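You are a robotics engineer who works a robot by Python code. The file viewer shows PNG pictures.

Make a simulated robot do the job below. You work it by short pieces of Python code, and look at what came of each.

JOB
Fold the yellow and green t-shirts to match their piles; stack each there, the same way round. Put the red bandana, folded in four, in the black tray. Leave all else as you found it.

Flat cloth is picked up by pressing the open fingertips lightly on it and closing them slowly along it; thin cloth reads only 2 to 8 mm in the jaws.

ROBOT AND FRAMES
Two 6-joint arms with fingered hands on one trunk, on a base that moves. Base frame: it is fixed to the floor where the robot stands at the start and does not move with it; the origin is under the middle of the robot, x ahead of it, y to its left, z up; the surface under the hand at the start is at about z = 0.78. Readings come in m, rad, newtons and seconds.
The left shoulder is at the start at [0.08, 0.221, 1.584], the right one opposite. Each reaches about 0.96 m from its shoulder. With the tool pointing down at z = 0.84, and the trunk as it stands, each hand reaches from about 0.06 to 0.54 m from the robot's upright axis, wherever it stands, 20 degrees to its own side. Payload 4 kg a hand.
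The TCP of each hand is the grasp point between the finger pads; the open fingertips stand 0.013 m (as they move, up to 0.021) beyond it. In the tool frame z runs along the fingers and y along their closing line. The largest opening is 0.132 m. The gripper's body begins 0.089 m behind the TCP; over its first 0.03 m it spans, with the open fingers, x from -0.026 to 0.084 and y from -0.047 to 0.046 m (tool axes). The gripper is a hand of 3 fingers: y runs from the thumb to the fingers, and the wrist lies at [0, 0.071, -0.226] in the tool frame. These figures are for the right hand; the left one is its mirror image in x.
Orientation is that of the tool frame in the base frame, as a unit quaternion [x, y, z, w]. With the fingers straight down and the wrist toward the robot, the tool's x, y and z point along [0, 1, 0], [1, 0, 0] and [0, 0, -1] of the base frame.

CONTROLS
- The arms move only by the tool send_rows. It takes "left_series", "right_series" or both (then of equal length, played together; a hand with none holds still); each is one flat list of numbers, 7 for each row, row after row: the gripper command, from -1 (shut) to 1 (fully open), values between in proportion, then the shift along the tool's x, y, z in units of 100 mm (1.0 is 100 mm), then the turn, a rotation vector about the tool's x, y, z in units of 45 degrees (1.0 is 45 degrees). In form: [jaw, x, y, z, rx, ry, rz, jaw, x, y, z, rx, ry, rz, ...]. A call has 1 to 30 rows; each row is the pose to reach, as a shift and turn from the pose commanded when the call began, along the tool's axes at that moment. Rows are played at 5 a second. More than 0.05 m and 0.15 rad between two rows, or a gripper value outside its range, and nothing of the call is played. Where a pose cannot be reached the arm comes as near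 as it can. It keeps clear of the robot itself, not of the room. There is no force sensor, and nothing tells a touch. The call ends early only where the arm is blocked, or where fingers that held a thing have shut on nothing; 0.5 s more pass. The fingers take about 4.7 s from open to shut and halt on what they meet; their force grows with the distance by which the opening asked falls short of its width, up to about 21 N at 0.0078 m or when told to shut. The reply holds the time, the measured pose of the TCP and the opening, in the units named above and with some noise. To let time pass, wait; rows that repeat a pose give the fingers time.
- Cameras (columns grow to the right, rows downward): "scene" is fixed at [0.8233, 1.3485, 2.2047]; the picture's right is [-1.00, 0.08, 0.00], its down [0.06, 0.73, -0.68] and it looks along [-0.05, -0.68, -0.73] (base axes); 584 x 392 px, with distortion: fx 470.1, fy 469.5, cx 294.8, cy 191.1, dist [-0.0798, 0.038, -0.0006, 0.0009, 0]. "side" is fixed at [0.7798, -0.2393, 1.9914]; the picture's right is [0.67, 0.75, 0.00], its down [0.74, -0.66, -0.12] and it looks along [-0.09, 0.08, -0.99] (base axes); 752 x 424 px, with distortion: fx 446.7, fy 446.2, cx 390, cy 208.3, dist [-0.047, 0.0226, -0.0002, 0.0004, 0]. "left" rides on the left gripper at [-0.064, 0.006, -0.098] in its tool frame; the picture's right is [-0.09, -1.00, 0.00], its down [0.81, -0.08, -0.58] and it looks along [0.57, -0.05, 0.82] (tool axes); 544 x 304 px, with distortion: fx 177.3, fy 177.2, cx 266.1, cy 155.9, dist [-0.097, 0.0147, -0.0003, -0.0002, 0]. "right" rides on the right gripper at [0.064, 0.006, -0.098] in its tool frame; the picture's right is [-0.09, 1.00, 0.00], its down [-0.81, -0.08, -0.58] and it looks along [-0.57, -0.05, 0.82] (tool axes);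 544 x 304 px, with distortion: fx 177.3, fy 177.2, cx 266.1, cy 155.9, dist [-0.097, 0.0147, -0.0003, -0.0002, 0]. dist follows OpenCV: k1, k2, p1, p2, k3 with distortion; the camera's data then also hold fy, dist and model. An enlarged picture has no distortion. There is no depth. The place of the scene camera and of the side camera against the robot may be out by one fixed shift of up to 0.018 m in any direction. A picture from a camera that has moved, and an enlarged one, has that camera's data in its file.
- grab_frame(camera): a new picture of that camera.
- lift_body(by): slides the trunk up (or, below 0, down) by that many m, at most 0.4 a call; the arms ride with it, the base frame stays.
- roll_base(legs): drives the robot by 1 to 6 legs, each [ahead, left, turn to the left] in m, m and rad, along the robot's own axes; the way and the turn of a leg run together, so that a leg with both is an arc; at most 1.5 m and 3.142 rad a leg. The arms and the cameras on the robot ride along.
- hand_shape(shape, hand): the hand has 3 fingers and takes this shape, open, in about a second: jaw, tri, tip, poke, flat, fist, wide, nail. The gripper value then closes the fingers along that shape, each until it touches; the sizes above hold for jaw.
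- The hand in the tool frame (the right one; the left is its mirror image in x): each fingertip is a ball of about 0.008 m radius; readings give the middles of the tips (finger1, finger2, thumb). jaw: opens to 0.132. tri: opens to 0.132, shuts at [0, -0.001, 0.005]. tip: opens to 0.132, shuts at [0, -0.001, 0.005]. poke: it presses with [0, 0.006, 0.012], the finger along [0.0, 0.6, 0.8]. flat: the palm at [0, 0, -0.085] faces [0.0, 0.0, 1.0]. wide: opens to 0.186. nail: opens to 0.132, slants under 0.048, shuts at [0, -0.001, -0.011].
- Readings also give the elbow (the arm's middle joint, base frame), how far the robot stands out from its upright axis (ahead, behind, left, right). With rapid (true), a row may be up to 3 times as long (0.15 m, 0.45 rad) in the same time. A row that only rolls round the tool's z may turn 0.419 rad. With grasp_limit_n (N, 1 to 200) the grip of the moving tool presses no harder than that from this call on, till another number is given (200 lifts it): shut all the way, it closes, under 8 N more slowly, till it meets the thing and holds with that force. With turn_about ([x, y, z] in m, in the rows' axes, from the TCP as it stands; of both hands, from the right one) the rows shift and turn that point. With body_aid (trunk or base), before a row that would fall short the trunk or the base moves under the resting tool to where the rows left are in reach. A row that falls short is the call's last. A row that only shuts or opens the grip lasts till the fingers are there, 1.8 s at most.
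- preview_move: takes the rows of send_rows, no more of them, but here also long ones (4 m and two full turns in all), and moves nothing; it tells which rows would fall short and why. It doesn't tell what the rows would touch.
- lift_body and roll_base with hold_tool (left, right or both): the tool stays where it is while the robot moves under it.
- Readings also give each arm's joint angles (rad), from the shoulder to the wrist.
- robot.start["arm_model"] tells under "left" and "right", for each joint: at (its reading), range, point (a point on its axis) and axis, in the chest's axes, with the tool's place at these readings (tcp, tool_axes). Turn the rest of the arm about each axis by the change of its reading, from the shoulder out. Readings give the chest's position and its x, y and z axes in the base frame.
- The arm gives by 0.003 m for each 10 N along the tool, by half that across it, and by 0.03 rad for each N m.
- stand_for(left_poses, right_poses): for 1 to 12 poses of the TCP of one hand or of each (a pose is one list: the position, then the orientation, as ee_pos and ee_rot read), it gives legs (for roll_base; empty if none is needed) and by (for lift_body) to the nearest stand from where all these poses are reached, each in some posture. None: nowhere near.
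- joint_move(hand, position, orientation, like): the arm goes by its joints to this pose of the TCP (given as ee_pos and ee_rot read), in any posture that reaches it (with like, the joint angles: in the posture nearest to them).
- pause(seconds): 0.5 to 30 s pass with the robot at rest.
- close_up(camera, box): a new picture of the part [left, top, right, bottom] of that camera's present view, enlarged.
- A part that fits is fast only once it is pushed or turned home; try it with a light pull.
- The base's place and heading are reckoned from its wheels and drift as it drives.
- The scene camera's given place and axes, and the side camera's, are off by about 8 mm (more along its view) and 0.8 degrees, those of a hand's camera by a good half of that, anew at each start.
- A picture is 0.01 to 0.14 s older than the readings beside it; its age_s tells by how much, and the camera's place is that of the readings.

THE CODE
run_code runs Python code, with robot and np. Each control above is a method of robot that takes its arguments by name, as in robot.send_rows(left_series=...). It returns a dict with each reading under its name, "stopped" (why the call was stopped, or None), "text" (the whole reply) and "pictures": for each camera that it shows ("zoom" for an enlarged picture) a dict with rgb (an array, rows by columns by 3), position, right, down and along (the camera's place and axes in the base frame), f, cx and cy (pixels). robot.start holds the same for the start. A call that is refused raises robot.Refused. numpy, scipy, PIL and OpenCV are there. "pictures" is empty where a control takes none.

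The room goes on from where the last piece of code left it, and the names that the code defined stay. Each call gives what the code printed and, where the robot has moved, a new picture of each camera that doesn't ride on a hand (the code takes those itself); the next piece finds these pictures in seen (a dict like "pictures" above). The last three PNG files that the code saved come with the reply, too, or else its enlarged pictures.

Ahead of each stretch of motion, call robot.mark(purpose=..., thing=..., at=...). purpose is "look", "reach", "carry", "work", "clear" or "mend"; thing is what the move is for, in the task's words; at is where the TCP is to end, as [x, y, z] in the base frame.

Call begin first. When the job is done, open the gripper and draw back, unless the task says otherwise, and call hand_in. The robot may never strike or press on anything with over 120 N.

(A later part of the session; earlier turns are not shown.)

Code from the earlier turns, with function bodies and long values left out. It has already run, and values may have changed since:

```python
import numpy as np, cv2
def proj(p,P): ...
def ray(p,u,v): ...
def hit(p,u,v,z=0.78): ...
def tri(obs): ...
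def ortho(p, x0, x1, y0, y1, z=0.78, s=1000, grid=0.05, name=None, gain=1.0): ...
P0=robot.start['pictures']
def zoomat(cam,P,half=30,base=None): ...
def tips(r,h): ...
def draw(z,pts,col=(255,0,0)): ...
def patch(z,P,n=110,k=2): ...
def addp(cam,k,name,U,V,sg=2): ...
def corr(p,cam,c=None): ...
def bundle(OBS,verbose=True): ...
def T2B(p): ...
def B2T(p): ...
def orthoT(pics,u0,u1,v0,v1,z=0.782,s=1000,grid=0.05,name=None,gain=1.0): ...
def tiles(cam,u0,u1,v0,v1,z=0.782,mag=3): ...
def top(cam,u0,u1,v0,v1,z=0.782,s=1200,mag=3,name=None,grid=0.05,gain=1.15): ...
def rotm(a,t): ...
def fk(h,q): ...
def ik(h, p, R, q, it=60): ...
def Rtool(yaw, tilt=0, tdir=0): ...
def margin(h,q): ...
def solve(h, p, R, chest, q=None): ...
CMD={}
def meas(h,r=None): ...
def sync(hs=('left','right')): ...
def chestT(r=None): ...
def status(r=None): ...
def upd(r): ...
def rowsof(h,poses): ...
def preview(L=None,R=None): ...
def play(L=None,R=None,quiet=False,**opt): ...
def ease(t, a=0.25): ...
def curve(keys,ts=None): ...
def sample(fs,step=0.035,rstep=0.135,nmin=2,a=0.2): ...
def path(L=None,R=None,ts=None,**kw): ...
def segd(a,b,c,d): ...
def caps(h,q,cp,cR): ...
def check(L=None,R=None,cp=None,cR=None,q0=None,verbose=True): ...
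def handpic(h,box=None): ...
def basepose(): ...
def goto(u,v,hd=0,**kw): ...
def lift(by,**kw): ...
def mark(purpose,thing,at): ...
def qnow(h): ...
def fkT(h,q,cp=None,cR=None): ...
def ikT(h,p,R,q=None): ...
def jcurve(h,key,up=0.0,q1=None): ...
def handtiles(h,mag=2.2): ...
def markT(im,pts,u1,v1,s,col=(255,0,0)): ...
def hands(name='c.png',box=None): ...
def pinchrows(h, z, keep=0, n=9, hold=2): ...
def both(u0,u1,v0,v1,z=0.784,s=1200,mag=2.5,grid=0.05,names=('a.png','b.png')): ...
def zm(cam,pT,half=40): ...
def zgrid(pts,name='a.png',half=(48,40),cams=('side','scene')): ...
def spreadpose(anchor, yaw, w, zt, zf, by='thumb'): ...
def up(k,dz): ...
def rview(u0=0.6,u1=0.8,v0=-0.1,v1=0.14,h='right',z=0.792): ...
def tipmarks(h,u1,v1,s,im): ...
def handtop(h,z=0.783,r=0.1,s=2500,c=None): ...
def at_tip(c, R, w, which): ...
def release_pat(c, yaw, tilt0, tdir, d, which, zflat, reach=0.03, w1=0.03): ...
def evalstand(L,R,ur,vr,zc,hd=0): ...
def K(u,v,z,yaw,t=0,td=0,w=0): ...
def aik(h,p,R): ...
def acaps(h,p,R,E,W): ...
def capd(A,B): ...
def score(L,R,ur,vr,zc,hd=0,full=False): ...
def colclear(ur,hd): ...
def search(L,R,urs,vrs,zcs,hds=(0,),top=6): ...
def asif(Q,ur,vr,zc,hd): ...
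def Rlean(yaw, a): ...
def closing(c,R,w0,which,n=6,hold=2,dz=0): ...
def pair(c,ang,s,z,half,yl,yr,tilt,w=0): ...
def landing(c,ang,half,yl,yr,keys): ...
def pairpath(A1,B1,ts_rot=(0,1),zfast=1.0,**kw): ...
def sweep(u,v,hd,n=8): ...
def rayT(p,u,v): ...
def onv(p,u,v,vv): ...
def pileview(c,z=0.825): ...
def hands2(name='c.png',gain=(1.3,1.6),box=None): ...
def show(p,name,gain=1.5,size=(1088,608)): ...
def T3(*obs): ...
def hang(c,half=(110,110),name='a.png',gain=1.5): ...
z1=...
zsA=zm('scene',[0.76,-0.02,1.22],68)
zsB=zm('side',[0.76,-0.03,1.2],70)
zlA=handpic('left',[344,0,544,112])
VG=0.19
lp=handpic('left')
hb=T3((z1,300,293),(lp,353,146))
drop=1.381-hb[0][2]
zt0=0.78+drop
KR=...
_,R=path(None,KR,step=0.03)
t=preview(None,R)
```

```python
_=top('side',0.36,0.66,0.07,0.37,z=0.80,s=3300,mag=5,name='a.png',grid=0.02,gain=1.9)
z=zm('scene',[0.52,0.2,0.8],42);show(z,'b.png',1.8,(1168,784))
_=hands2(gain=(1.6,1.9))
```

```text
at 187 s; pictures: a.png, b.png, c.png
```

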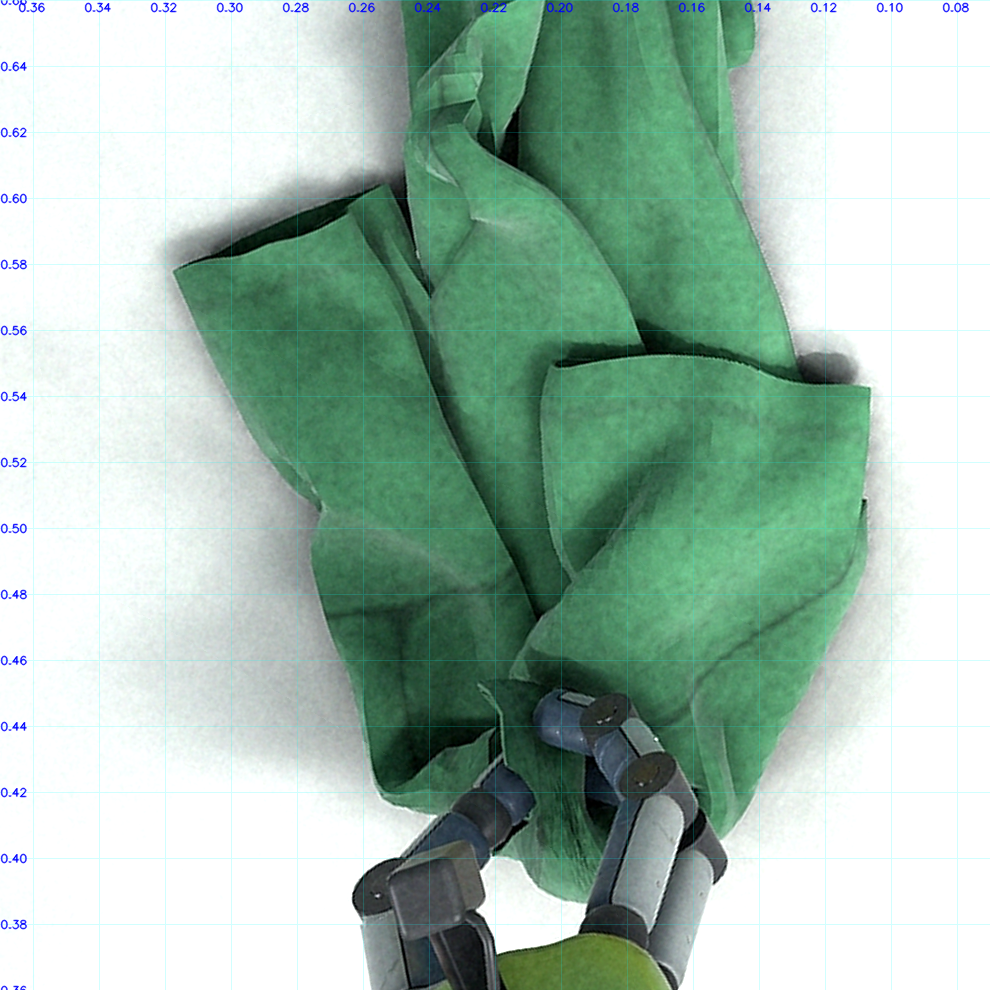

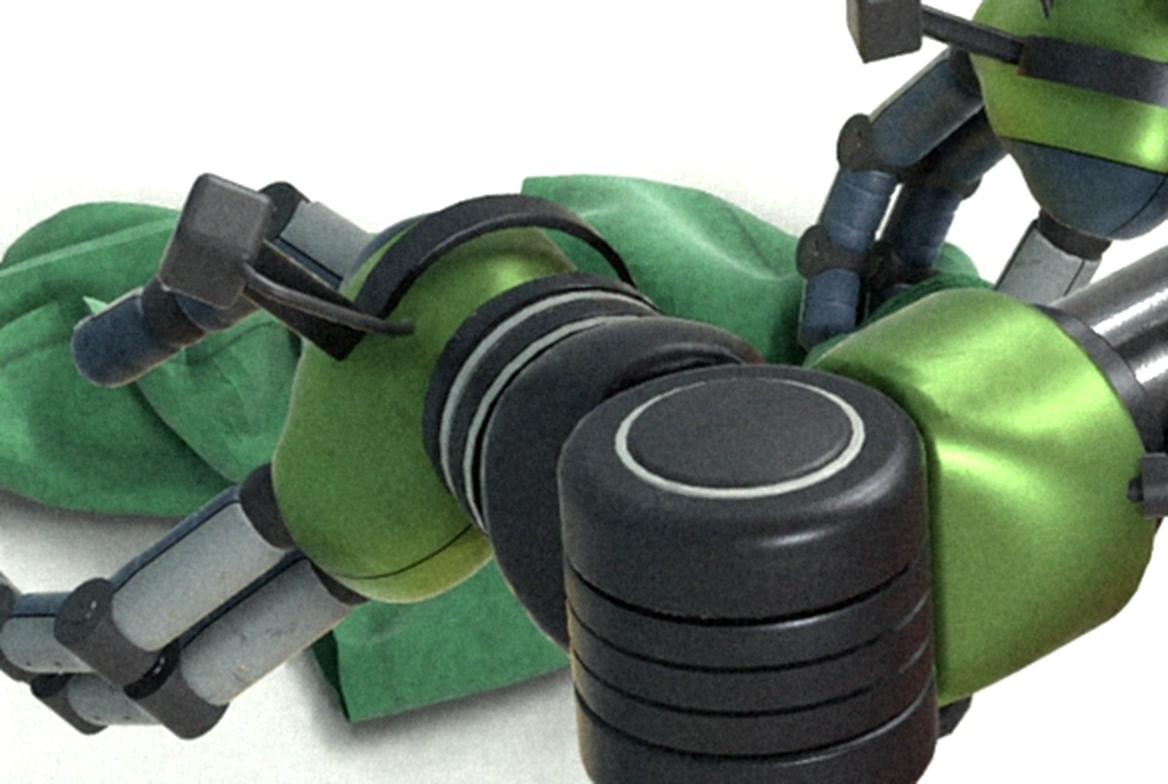

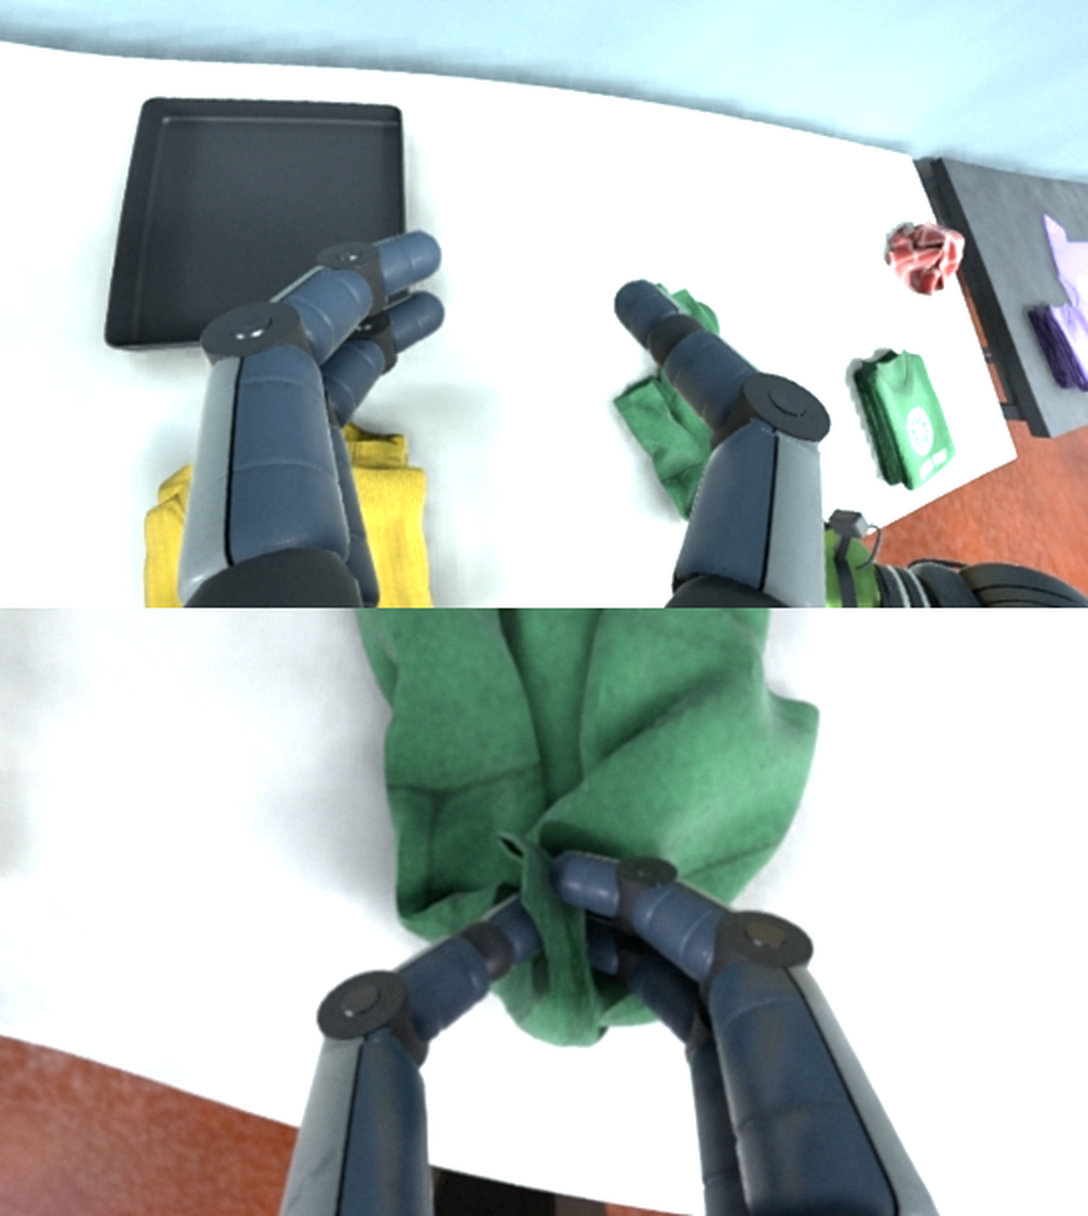

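```python
rp=handpic('right');ps=corr(robot.grab_frame(camera='side')['pictures']['side'],'side')
uv=proj(ps,T2B([0.4745,0.2475,0.80]));print(T3((ps,*uv),(rp,218.5,96)))
mark('clear','green t-shirt collar',[0.44,0.06,0.89])
Rr=CMD['right'][1]
_,R=path(None,[([0.424,0.19,0.814],Rr,0)],step=0.008)
R+=[(np.array([0.424,0.19,0.814]),Rr,w) for w in(0.012,0.018,0.024,0.03)]
play(None,R,quiet=True)
mark('reach','green t-shirt shoulder',[0.476,0.248,0.86])
L,R=path([K(0.60,0.45,1.05,86,42,-20,0.055),K(0.50,0.29,0.93,90,10,-20,0.04),K(0.478,0.25,0.865,90,0,0,0.036)],[K(0.41,0.18,0.85,-74,25,16,0.034),K(0.43,0.10,0.885,-82,12,16,0.034),K(0.45,0.05,0.885,-90,5,16,0.034)],ts=[0,0.8,2.6,3.5],step=0.04)
check(L,R);t=preview(L,R);print(t[:200])
if 'short' not in t:
    play(L,R)
    _=top('side',0.36,0.66,0.07,0.37,z=0.80,s=3000,mag=5,name='a.png',grid=0.02,gain=1.9)
    z=zm('scene',[0.52,0.2,0.8],42);show(z,'b.png',1.8,(1168,784))
    _=hands2(gain=(1.6,1.9))
```

```text
(array([0.4684, 0.2506, 0.7754]), [0.0035, 0.0035])
n 16 {'left': 'err 0.0002 marg 0.11@(0, 4) dq 0.15', 'right': 'err 0.0000 marg 0.61@(9, 1) dq 0.11'} arms 0.096 zmin 0.881 umax 0.660
every row is in reach
left fingertips at the last pose, as now bent (base frame): [[0.538, 0.18, 0.86], [0.515, 0.185, 0.86], [0.511, 0.109, 0.861]]
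right fingertips at the last pose, as now bent (bas
t=193.2 stopped: None chest [0.177 0.168 1.577] hd 0.1
  left [0.4772 0.2505 0.8643] err [-0.8  0.5 -0.7] rot 0.004 w 0.0371 tips [[-0.0123, 0.026, 0.0059], [0.0121, 0.0256, 0.0047], [0.0006, -0.0267, 0.0046]] q [-0.3, -0.35, 1.67, 0.72, -1.19, 1.63]
  right [0.449  0.0511 0.8846] err [-1.   1.1 -0.4] rot 0.006 w 0.0311 tips [[0.0117, 0.0253, 0.0061], [-0.0117, 0.0252, 0.0053], [-0.0006, -0.0263, 0.0047]] q [-0.15, -0.5, 1.82, 0.76, -1.22, 1.46]
at 193 s; pictures: scene, side, a.png, b.png, c.png
```

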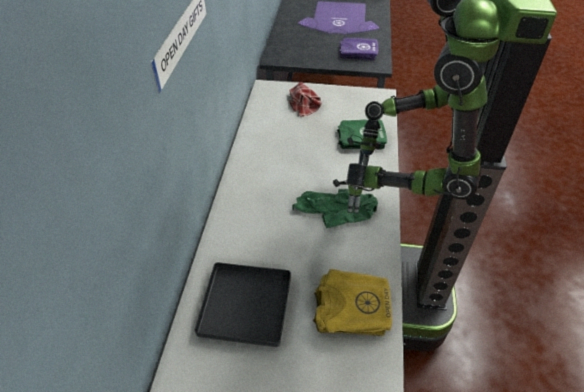

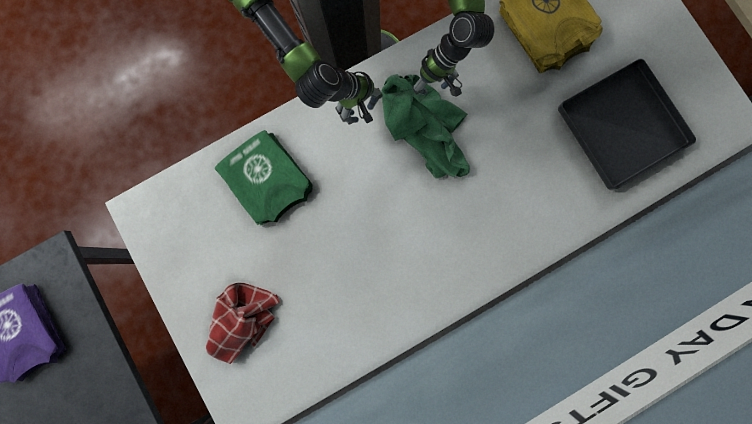

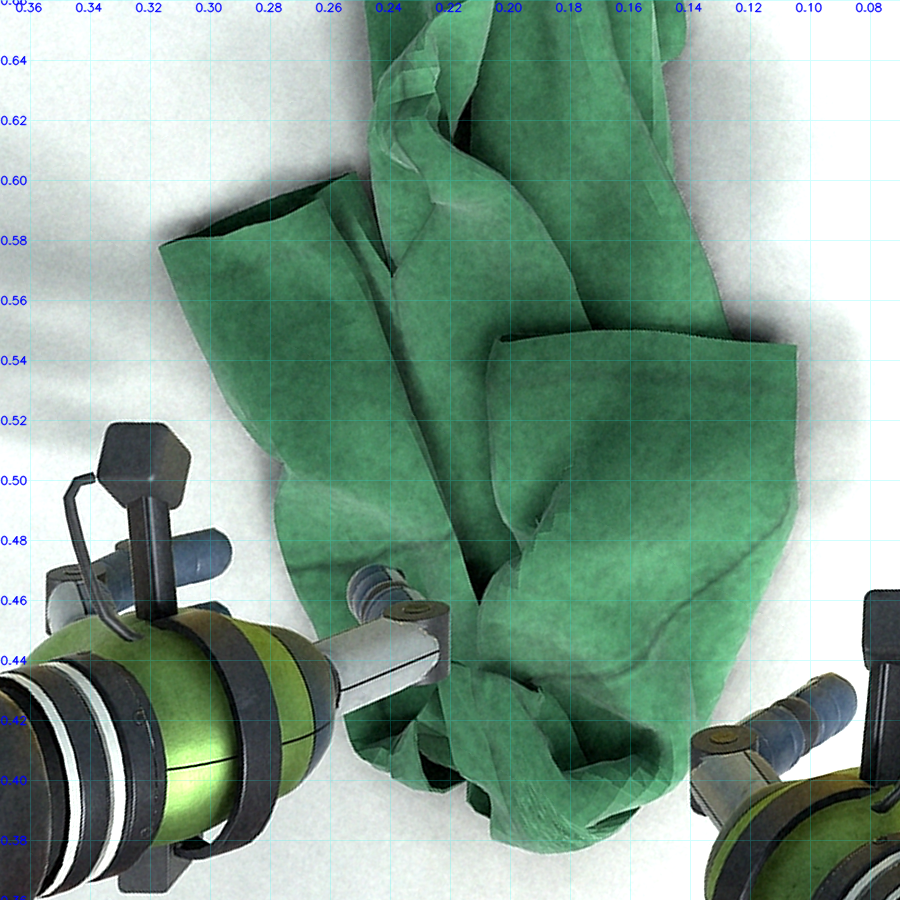

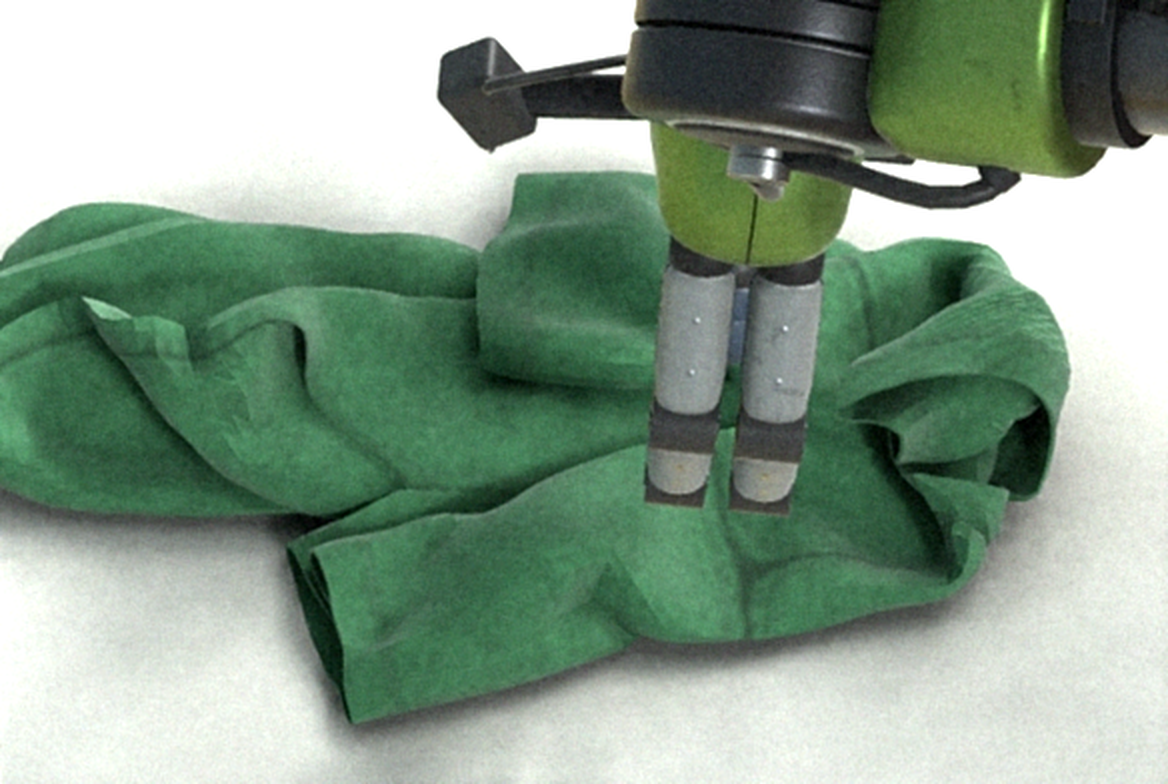

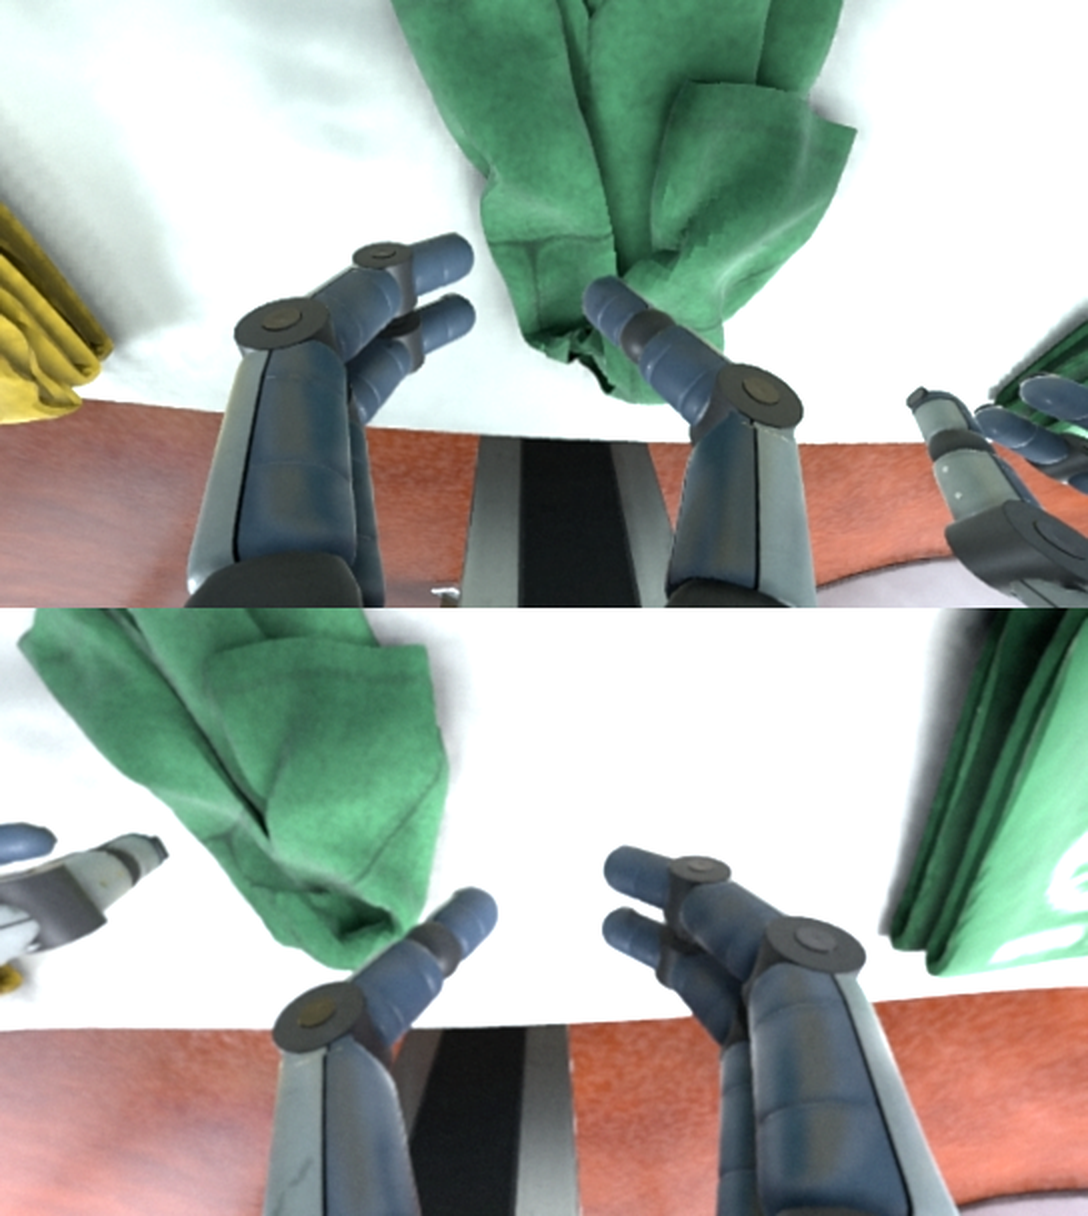

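```python
lp=handpic('left');print(T3((lp,267,123),(z,374,288.5)))
RL=Rlean(90,-3);cl=[0.473,0.232,0.7925]
L,_=path([at_tip(cl,RL,0.034,'thumb')],None,step=0.015,a=0.4)
print(L[-1][0],preview(L)[:40])
play(L,quiet=True)
mark('work','pinch green t-shirt shoulder',[0.473,0.25,0.795])
play(pinchrows('left',L[-1][0][2]-0.001,0,n=7),quiet=True)
mark('work','spread green t-shirt',[0.46,0.37,0.83])
L,_=path([K(0.468,0.275,0.835,90),K(0.455,0.385,0.835,90)],None,step=0.022)
play(L)
_=top('side',0.32,0.76,0.05,0.49,z=0.80,s=2200,mag=4,name='a.png',grid=0.02,gain=1.9)
z=zm('scene',[0.52,0.25,0.8],55);show(z,'b.png',1.8,(1168,784))
_=hands2(gain=(1.6,1.9))
```

```text
(array([0.4643, 0.2466, 0.782 ]), [0.0043, 0.0043])
[0.473      0.25765346 0.7947605 ] every row is in reach
left fingertips at
t=200.8 stopped: None chest [0.176 0.168 1.577] hd 0.1
  left [0.4539 0.3857 0.8342] err [-1.1  0.7 -0.8] rot 0.003 w 0.0061 tips [[-0.0121, 0.006, 0.0036], [0.0122, 0.0075, 0.0032], [0.0003, -0.0061, 0.0015]] q [0.32, -0.37, 1.59, 0.65, -1.5, 1.1]
  right [0.4489 0.0511 0.8846] err [-1.1  1.1 -0.4] rot 0.006 w 0.0311 tips [[0.0117, 0.0253, 0.0061], [-0.0117, 0.0252, 0.0053], [-0.0006, -0.0263, 0.0047]] q [-0.15, -0.5, 1.82, 0.76, -1.22, 1.46]
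at 201 s; pictures: scene, side, a.png, b.png, c.png
```

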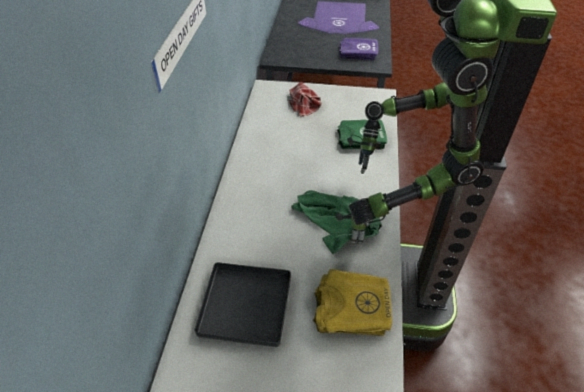

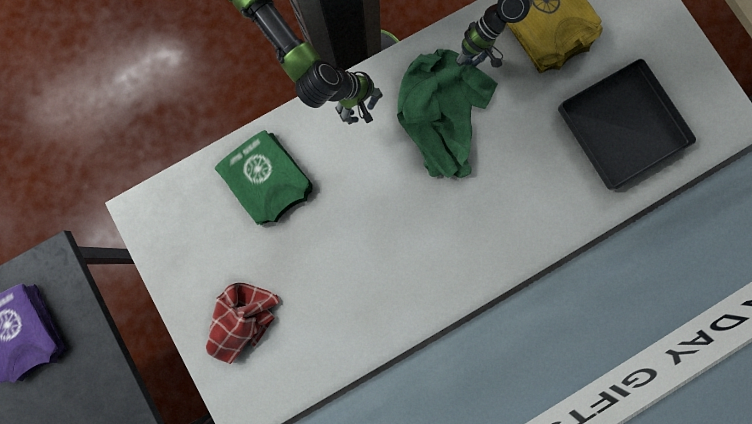

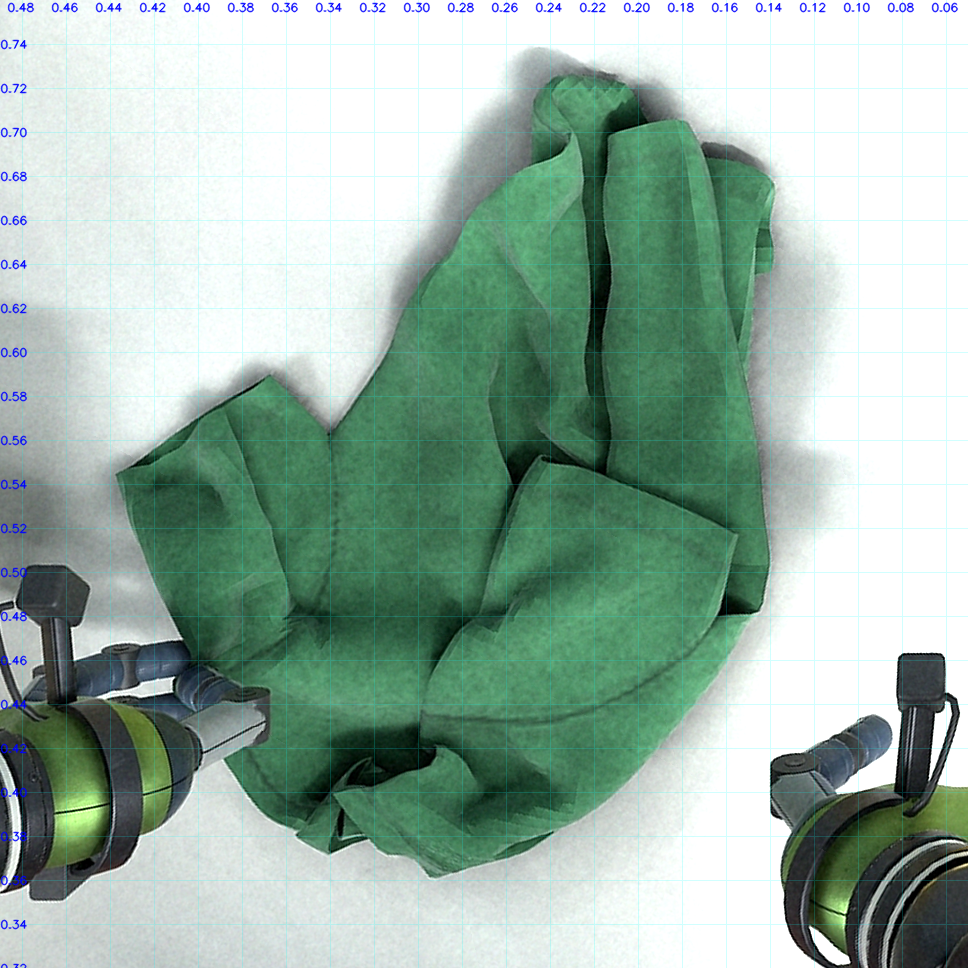

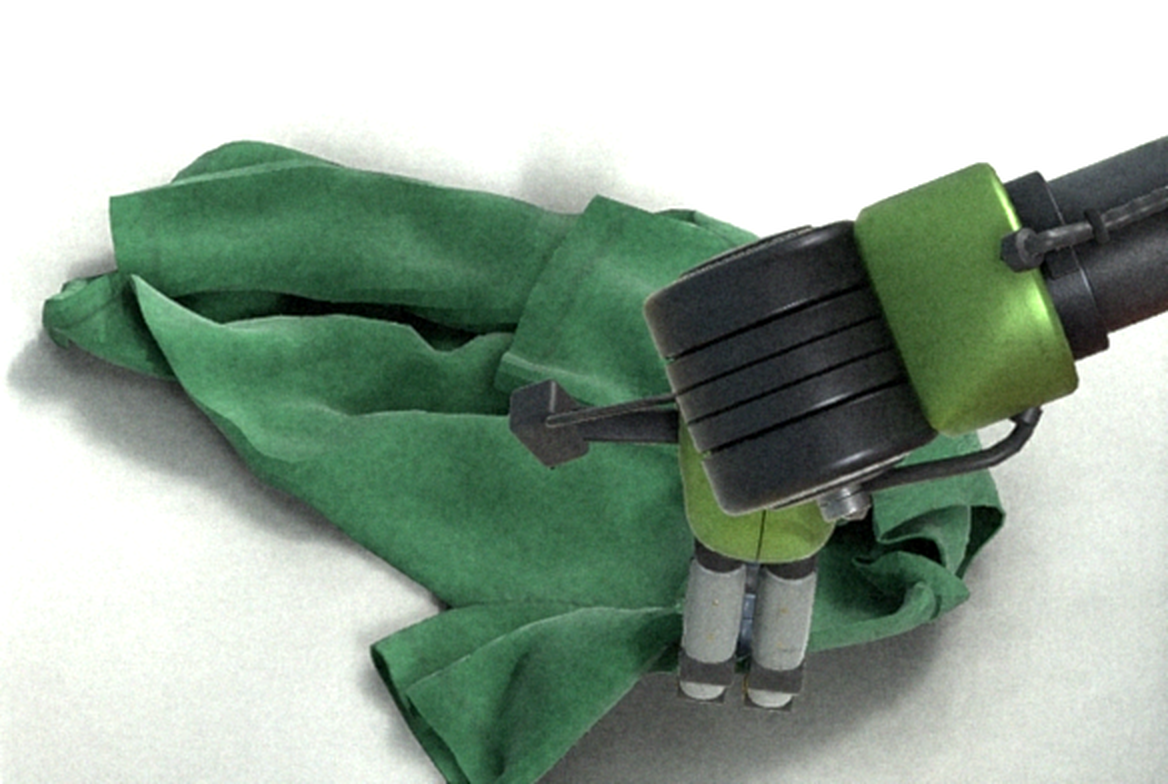

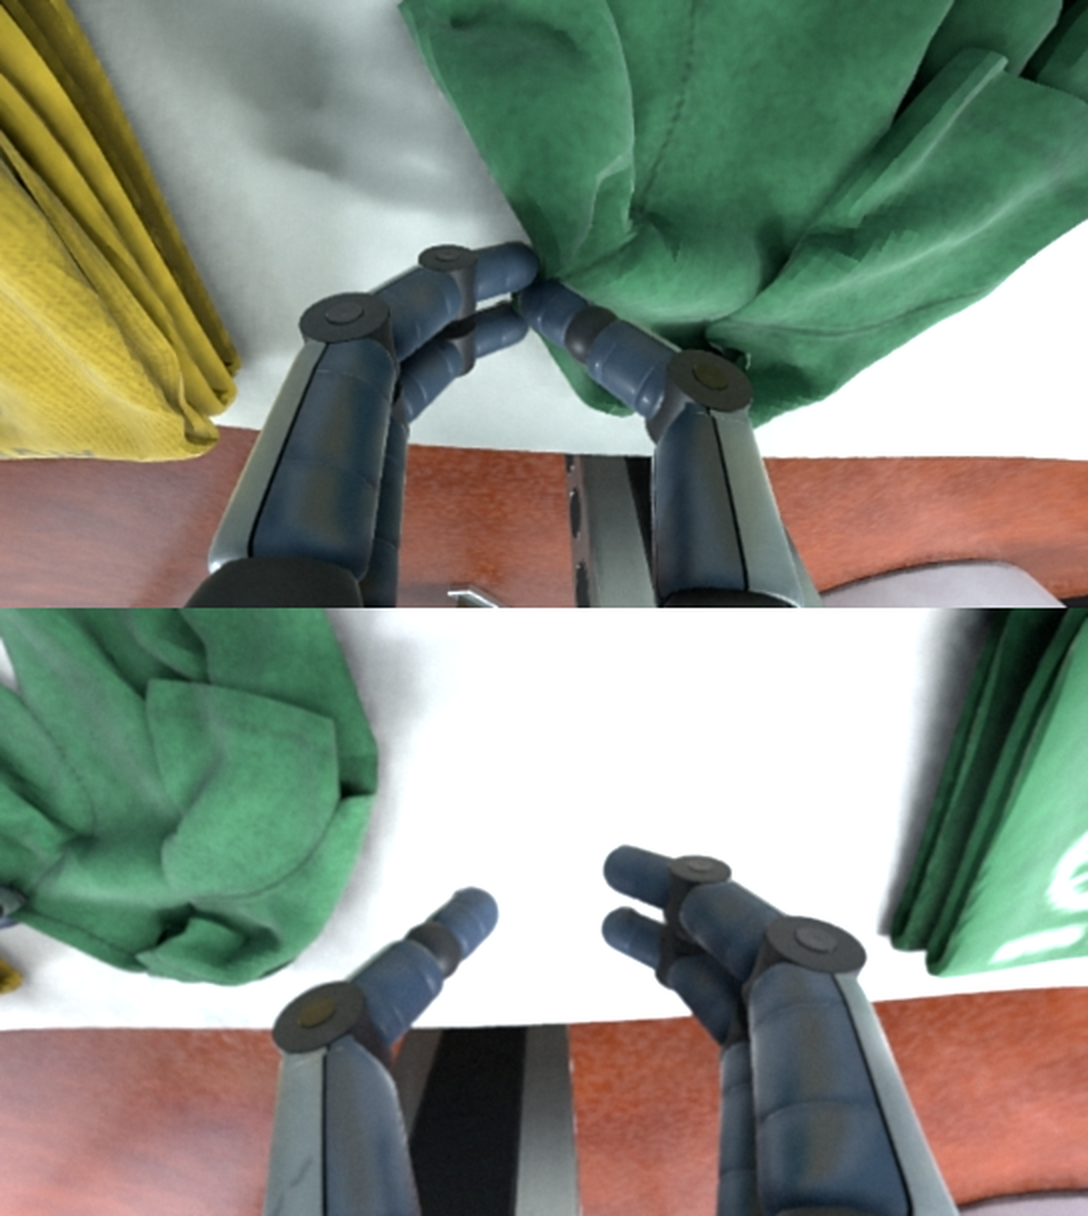

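```python
def S_(u,v,z=0.80,cam='side'):
    p=corr(P0[cam],cam);return (p,*proj(p,T2B([u,v,z])))
zl=handpic('left',[300,100,440,200]);zr=handpic('right',[30,70,170,180])
show(zl,'a.png',1.9);show(zr,'b.png',2.2)
lp=handpic('left');rp=handpic('right')
print(T3((lp,353,161),(rp,84,138)),T3((lp,353,161),S_(0.433,0.298)))
print('sleeve tip',T3((lp,502,29),(rp,75,36)),T3((lp,502,29),S_(0.552,0.244)))
```

```text
(array([0.4362, 0.2997, 0.8035]), [0.0053, 0.0053]) (array([0.4318, 0.2981, 0.8028]), [0.0021, 0.0021])
sleeve tip (array([0.5467, 0.2339, 0.8043]), [0.001, 0.001]) (array([0.5491, 0.2407, 0.8081]), [0.0047, 0.0047])
at 201 s; pictures: a.png, b.png
```

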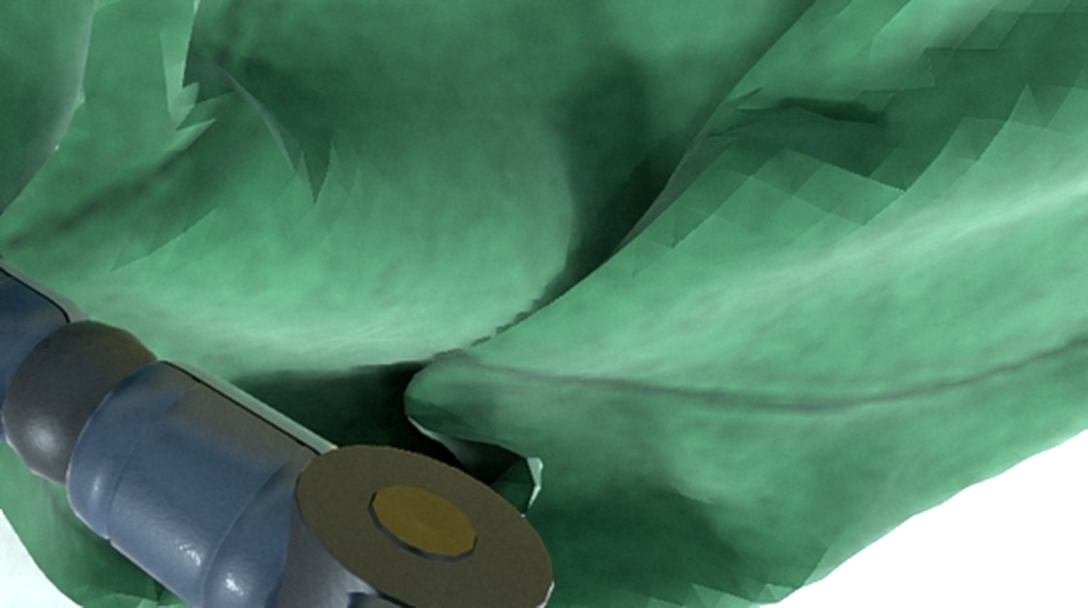

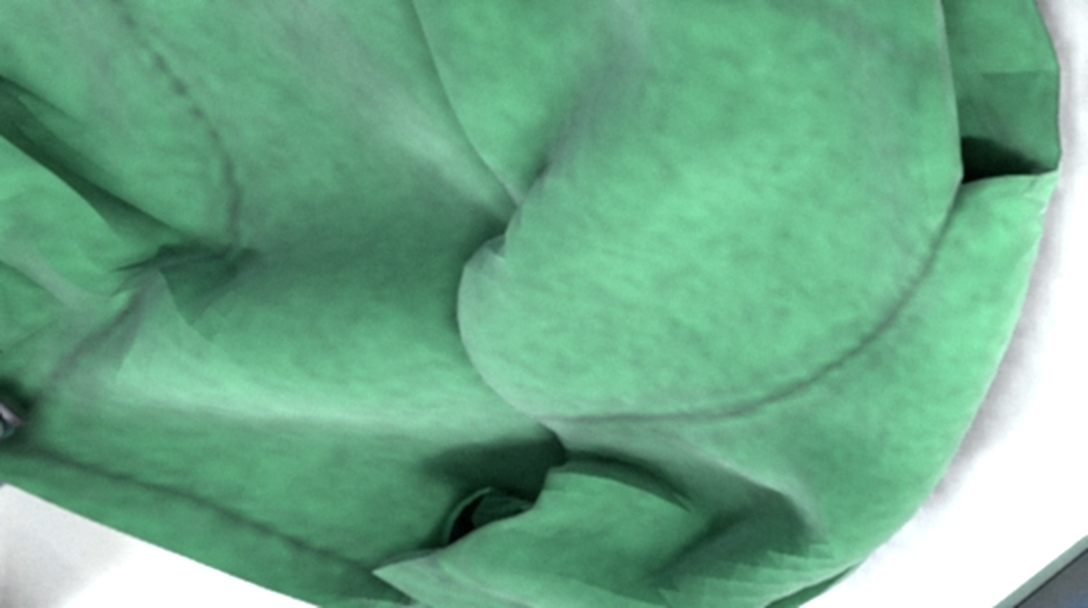

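```python
mark('reach','green t-shirt other shoulder',[0.447,0.27,0.802])
Rl=Rtool(90,35,-90);Rr=Rtool(-90,7,90)
L,R=path([(CMD['left'][0],Rtool(90,25,-90),0),(CMD['left'][0],Rl,0),(CMD['left'][0],Rl,0)],[([0.449,0.19,0.875],Rr,0.032),([0.447,0.268,0.84],Rr,0.032),([0.447,0.273,0.803],Rr,0.032)],ts=[0,1.2,2.1,3],step=0.03)
check(L,R);t=preview(L,R);print(t[:200])
if 'short' not in t:
    play(L,R)
    show(handpic('right',[150,60,400,200]),'b.png',2.0)
    mark('work','pinch green t-shirt other shoulder',[0.447,0.273,0.80])
    play(None,pinchrows('right',0.801,0,n=7))
    show(handpic('right',[150,60,400,200]),'c.png',2.0)
```

```text
n 16 {'left': 'err 0.0001 marg 0.03@(10, 4) dq 0.08', 'right': 'err 0.0001 marg 0.67@(0, 1) dq 0.11'} arms 0.054 zmin 0.882 umax 0.543
every row is in reach
left fingertips at the last pose, as now bent (base frame): [[0.537, 0.283, 0.829], [0.514, 0.289, 0.828], [0.524, 0.277, 0.837]]
right fingertips at the last pose, as now bent (
t=204.5 stopped: None chest [0.177 0.169 1.577] hd 0.1
  left [0.455  0.3862 0.8341] err [ 0.   1.2 -0.9] rot 0.005 w 0.0061 tips [[-0.0121, 0.006, 0.0036], [0.0122, 0.0075, 0.0032], [-0.0003, -0.0056, 0.001]] q [0.74, -0.08, 1.07, 0.88, -1.98, 0.74]
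  right [0.447  0.2745 0.804 ] err [-0.   1.5  1. ] rot 0.004 w 0.0303 tips [[0.0122, 0.0237, 0.0046], [-0.0123, 0.0236, 0.0051], [-0.0006, -0.0263, 0.0047]] q [-0.88, -0.09, 1.22, 0.89, -0.64, 1.85]
t=206.8 stopped: None chest [0.177 0.169 1.577] hd 0.1
  left [0.4549 0.3863 0.8343] err [-0.1  1.3 -0.7] rot 0.005 w 0.0061 tips [[-0.0121, 0.006, 0.0036], [0.0122, 0.0075, 0.0032], [-0.0003, -0.0056, 0.001]] q [0.74, -0.08, 1.07, 0.88, -1.98, 0.74]
  right [0.4467 0.275  0.8011] err [-0.3  2.   0.1] rot 0.004 w 0.01 tips [[0.0119, 0.0079, 0.0033], [-0.0123, 0.0103, 0.0033], [-0.0004, -0.0085, 0.0005]] q [-0.88, -0.08, 1.2, 0.9, -0.63, 1.84]
at 207 s; pictures: scene, side, b.png, c.png
```

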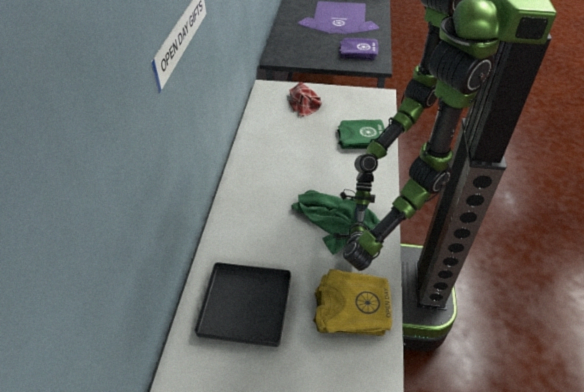

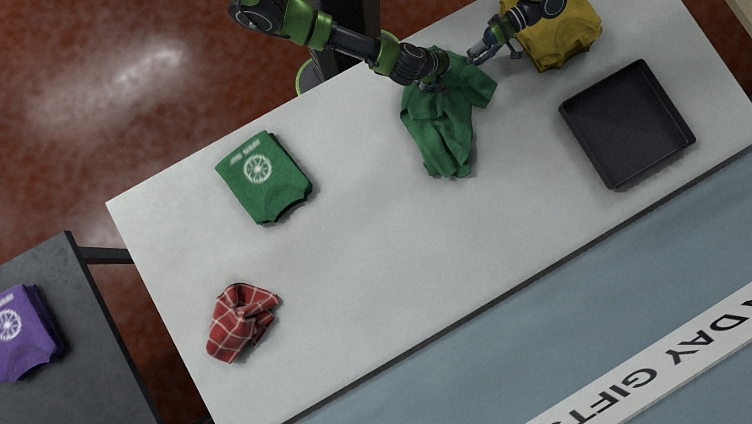

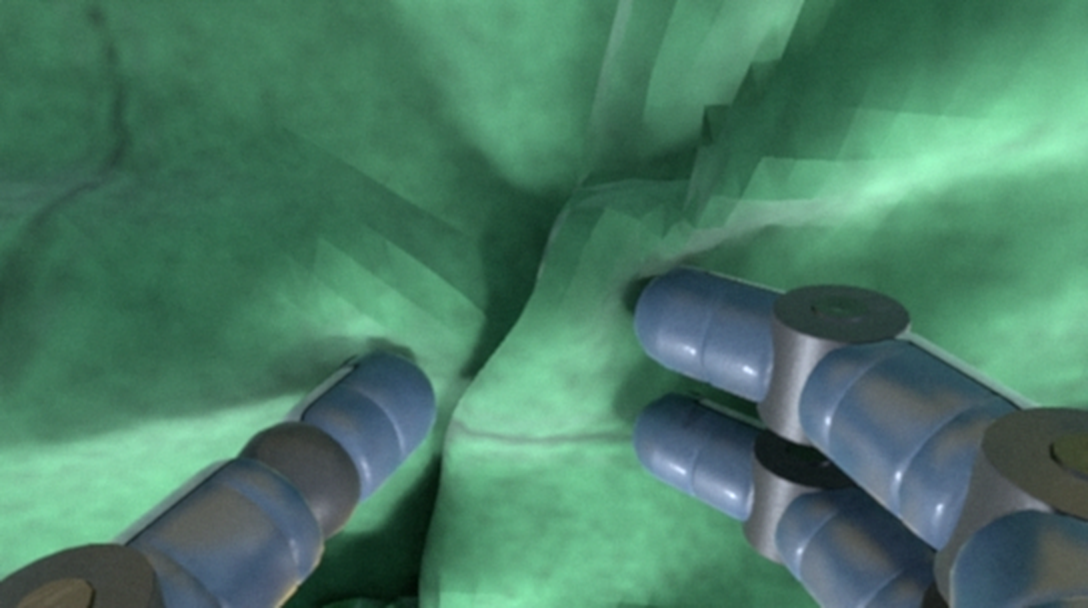

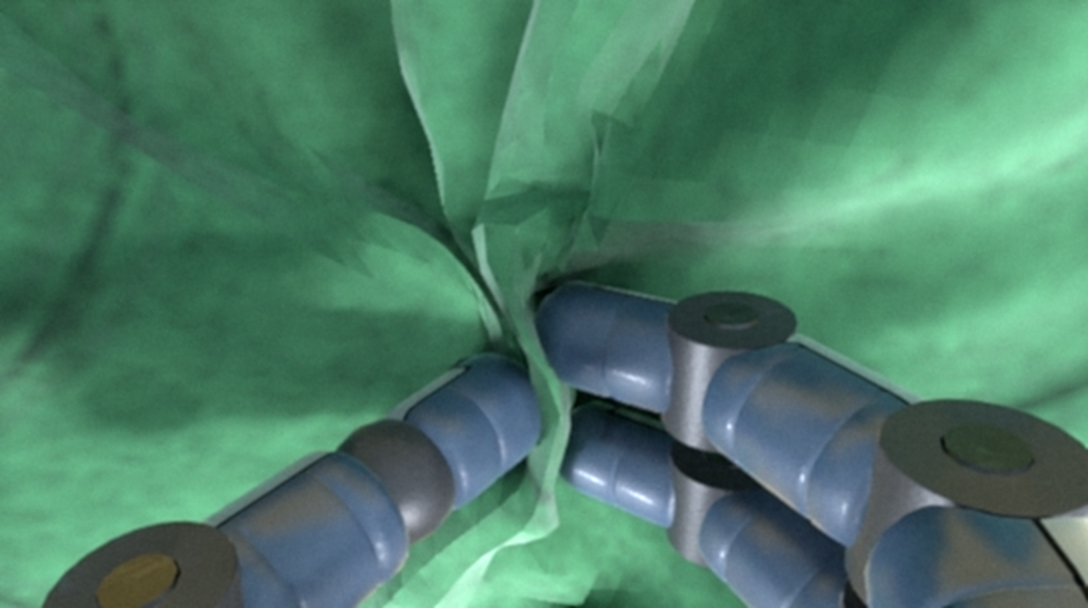

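```python
mark('work','spread green t-shirt',[0.6,0.05,1.33])
L,R=path([K(0.46,0.378,0.86,90,22,-80)],[K(0.455,0.255,0.86,-90,7,60)],step=0.018)
check(L,R);play(L,R)
_=hands2(gain=(1.6,1.9))
```

```text
n 5 {'left': 'err 0.0000 marg 0.04@(0, 4) dq 0.11', 'right': 'err 0.0001 marg 0.95@(4, 1) dq 0.08'} arms 0.056 zmin 0.887 umax 0.543
t=209.3 stopped: None chest [0.177 0.169 1.577] hd 0.1
  left [0.4591 0.3784 0.8592] err [-0.9  0.4 -0.8] rot 0.004 w 0.0061 tips [[-0.0121, 0.006, 0.0036], [0.0122, 0.0075, 0.0032], [-0.0003, -0.0056, 0.001]] q [0.63, -0.28, 1.47, 0.87, -1.85, 0.86]
  right [0.4547 0.2567 0.8601] err [-0.3  1.7  0.1] rot 0.002 w 0.009 tips [[0.0119, 0.0074, 0.0029], [-0.0123, 0.0103, 0.0033], [-0.0004, -0.0085, 0.0005]] q [-0.86, -0.2, 1.51, 0.7, -0.74, 2.02]
at 209 s; pictures: scene, side, c.png
```

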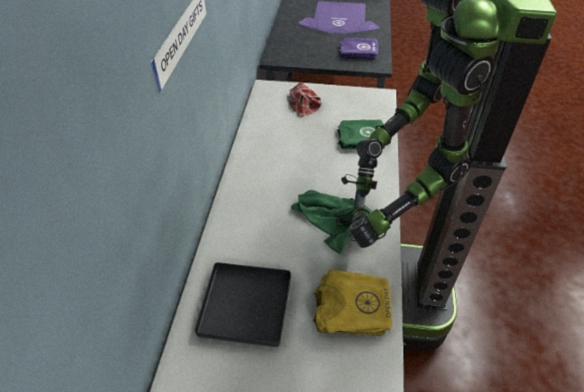

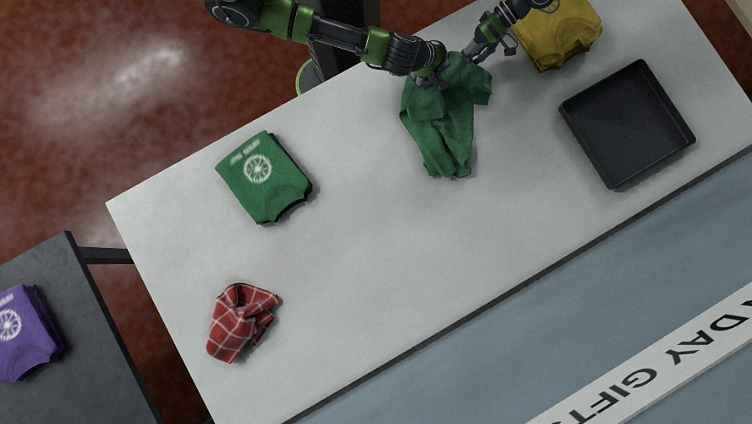

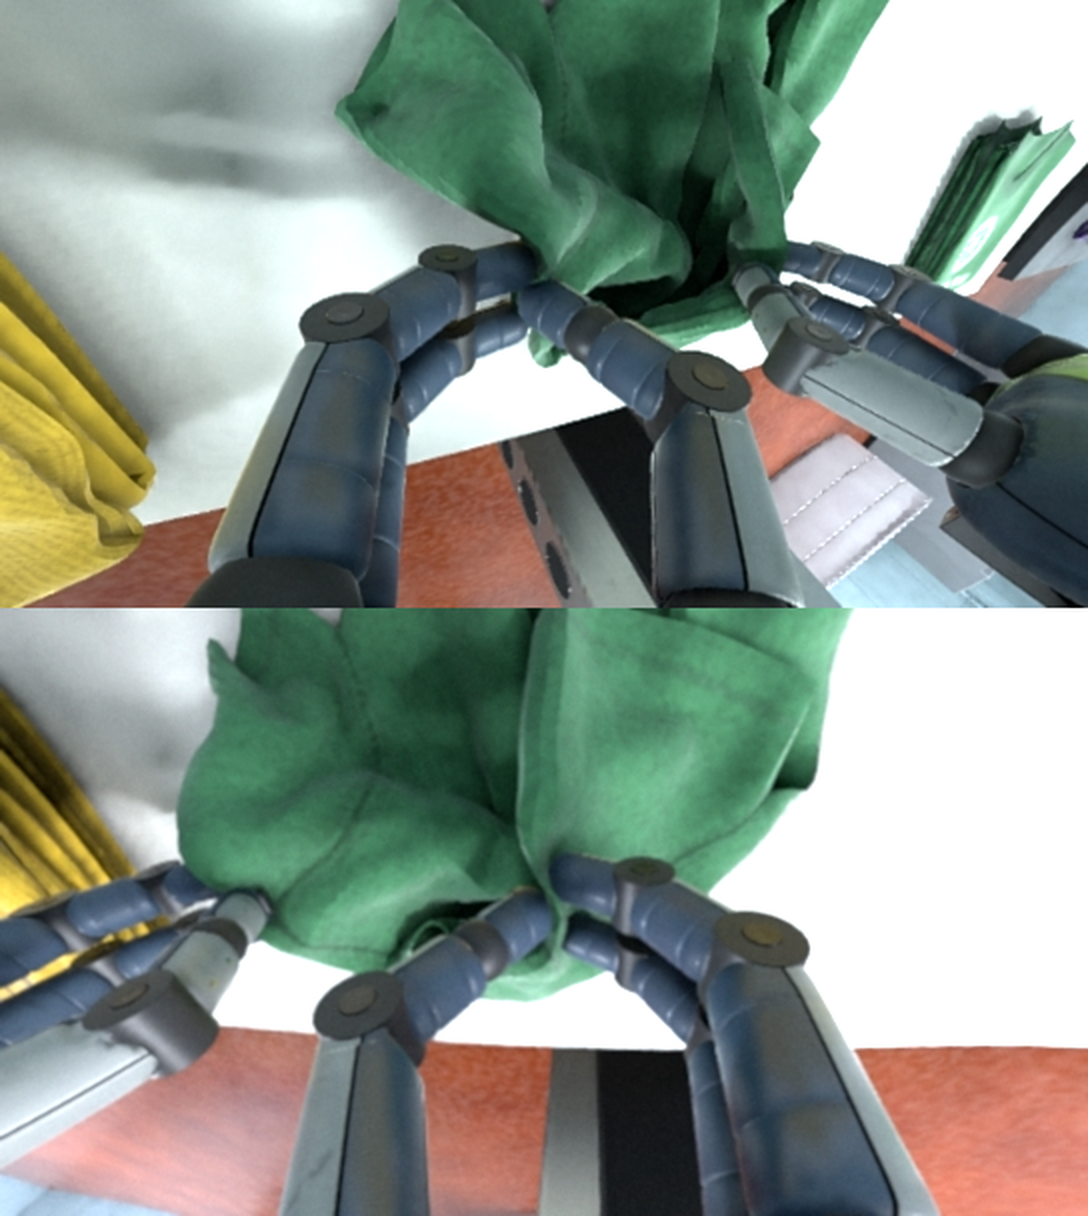

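```python
def sym(u,z,half,tilt,vc=0.19,yaw=90,w=0): return K(u,vc+half,z,yaw,tilt,0,w),K(u,vc-half,z,-yaw,tilt,0,w)
ks=[sym(0.53,0.97,0.10,18,0.26),sym(0.65,1.15,0.115,48,0.205),sym(0.76,1.31,0.118,72)]
L,R=path([k[0] for k in ks],[k[1] for k in ks],step=0.035)
check(L,R);t=preview(L,R);print(t[:200])
if 'short' not in t:
    play(L,R)
    z1=hang([0.76,0.19,1.1],gain=1.7);_=hands2(gain=(1.6,1.9))
    show(zm('side',[0.76,0.19,1.15],130),'b.png',1.8,(1128,632))
```

```text
n 22 {'left': 'err 0.0001 marg 0.18@(0, 4) dq 0.12', 'right': 'err 0.0001 marg 0.23@(17, 2) dq 0.09'} arms 0.066 zmin 0.933 umax 0.790
every row is in reach
left fingertips at the last pose, as now bent (base frame): [[0.814, 0.148, 1.32], [0.807, 0.151, 1.297], [0.807, 0.139, 1.309]]
right fingertips at the last pose, as now bent (b
t=214.7 stopped: None chest [0.178 0.168 1.577] hd 0.1
  left [0.7597 0.3081 1.3088] err [-0.3  0.1 -1.2] rot 0.002 w 0.0058 tips [[-0.0121, 0.006, 0.0036], [0.0122, 0.0075, 0.0032], [-0.0003, -0.0056, 0.001]] q [-0.04, -0.12, 2.35, 0.76, -1.1, 1.18]
  right [0.7606 0.0724 1.3096] err [ 0.6  0.4 -0.4] rot 0.002 w 0.0068 tips [[0.0119, 0.0074, 0.0029], [-0.0122, 0.0093, 0.0036], [-0.0001, -0.0066, 0.0013]] q [-0.18, -0.1, 2.33, 0.62, -1.03, 1.28]
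at 216 s; pictures: scene, side, a.png, c.png, b.png
```

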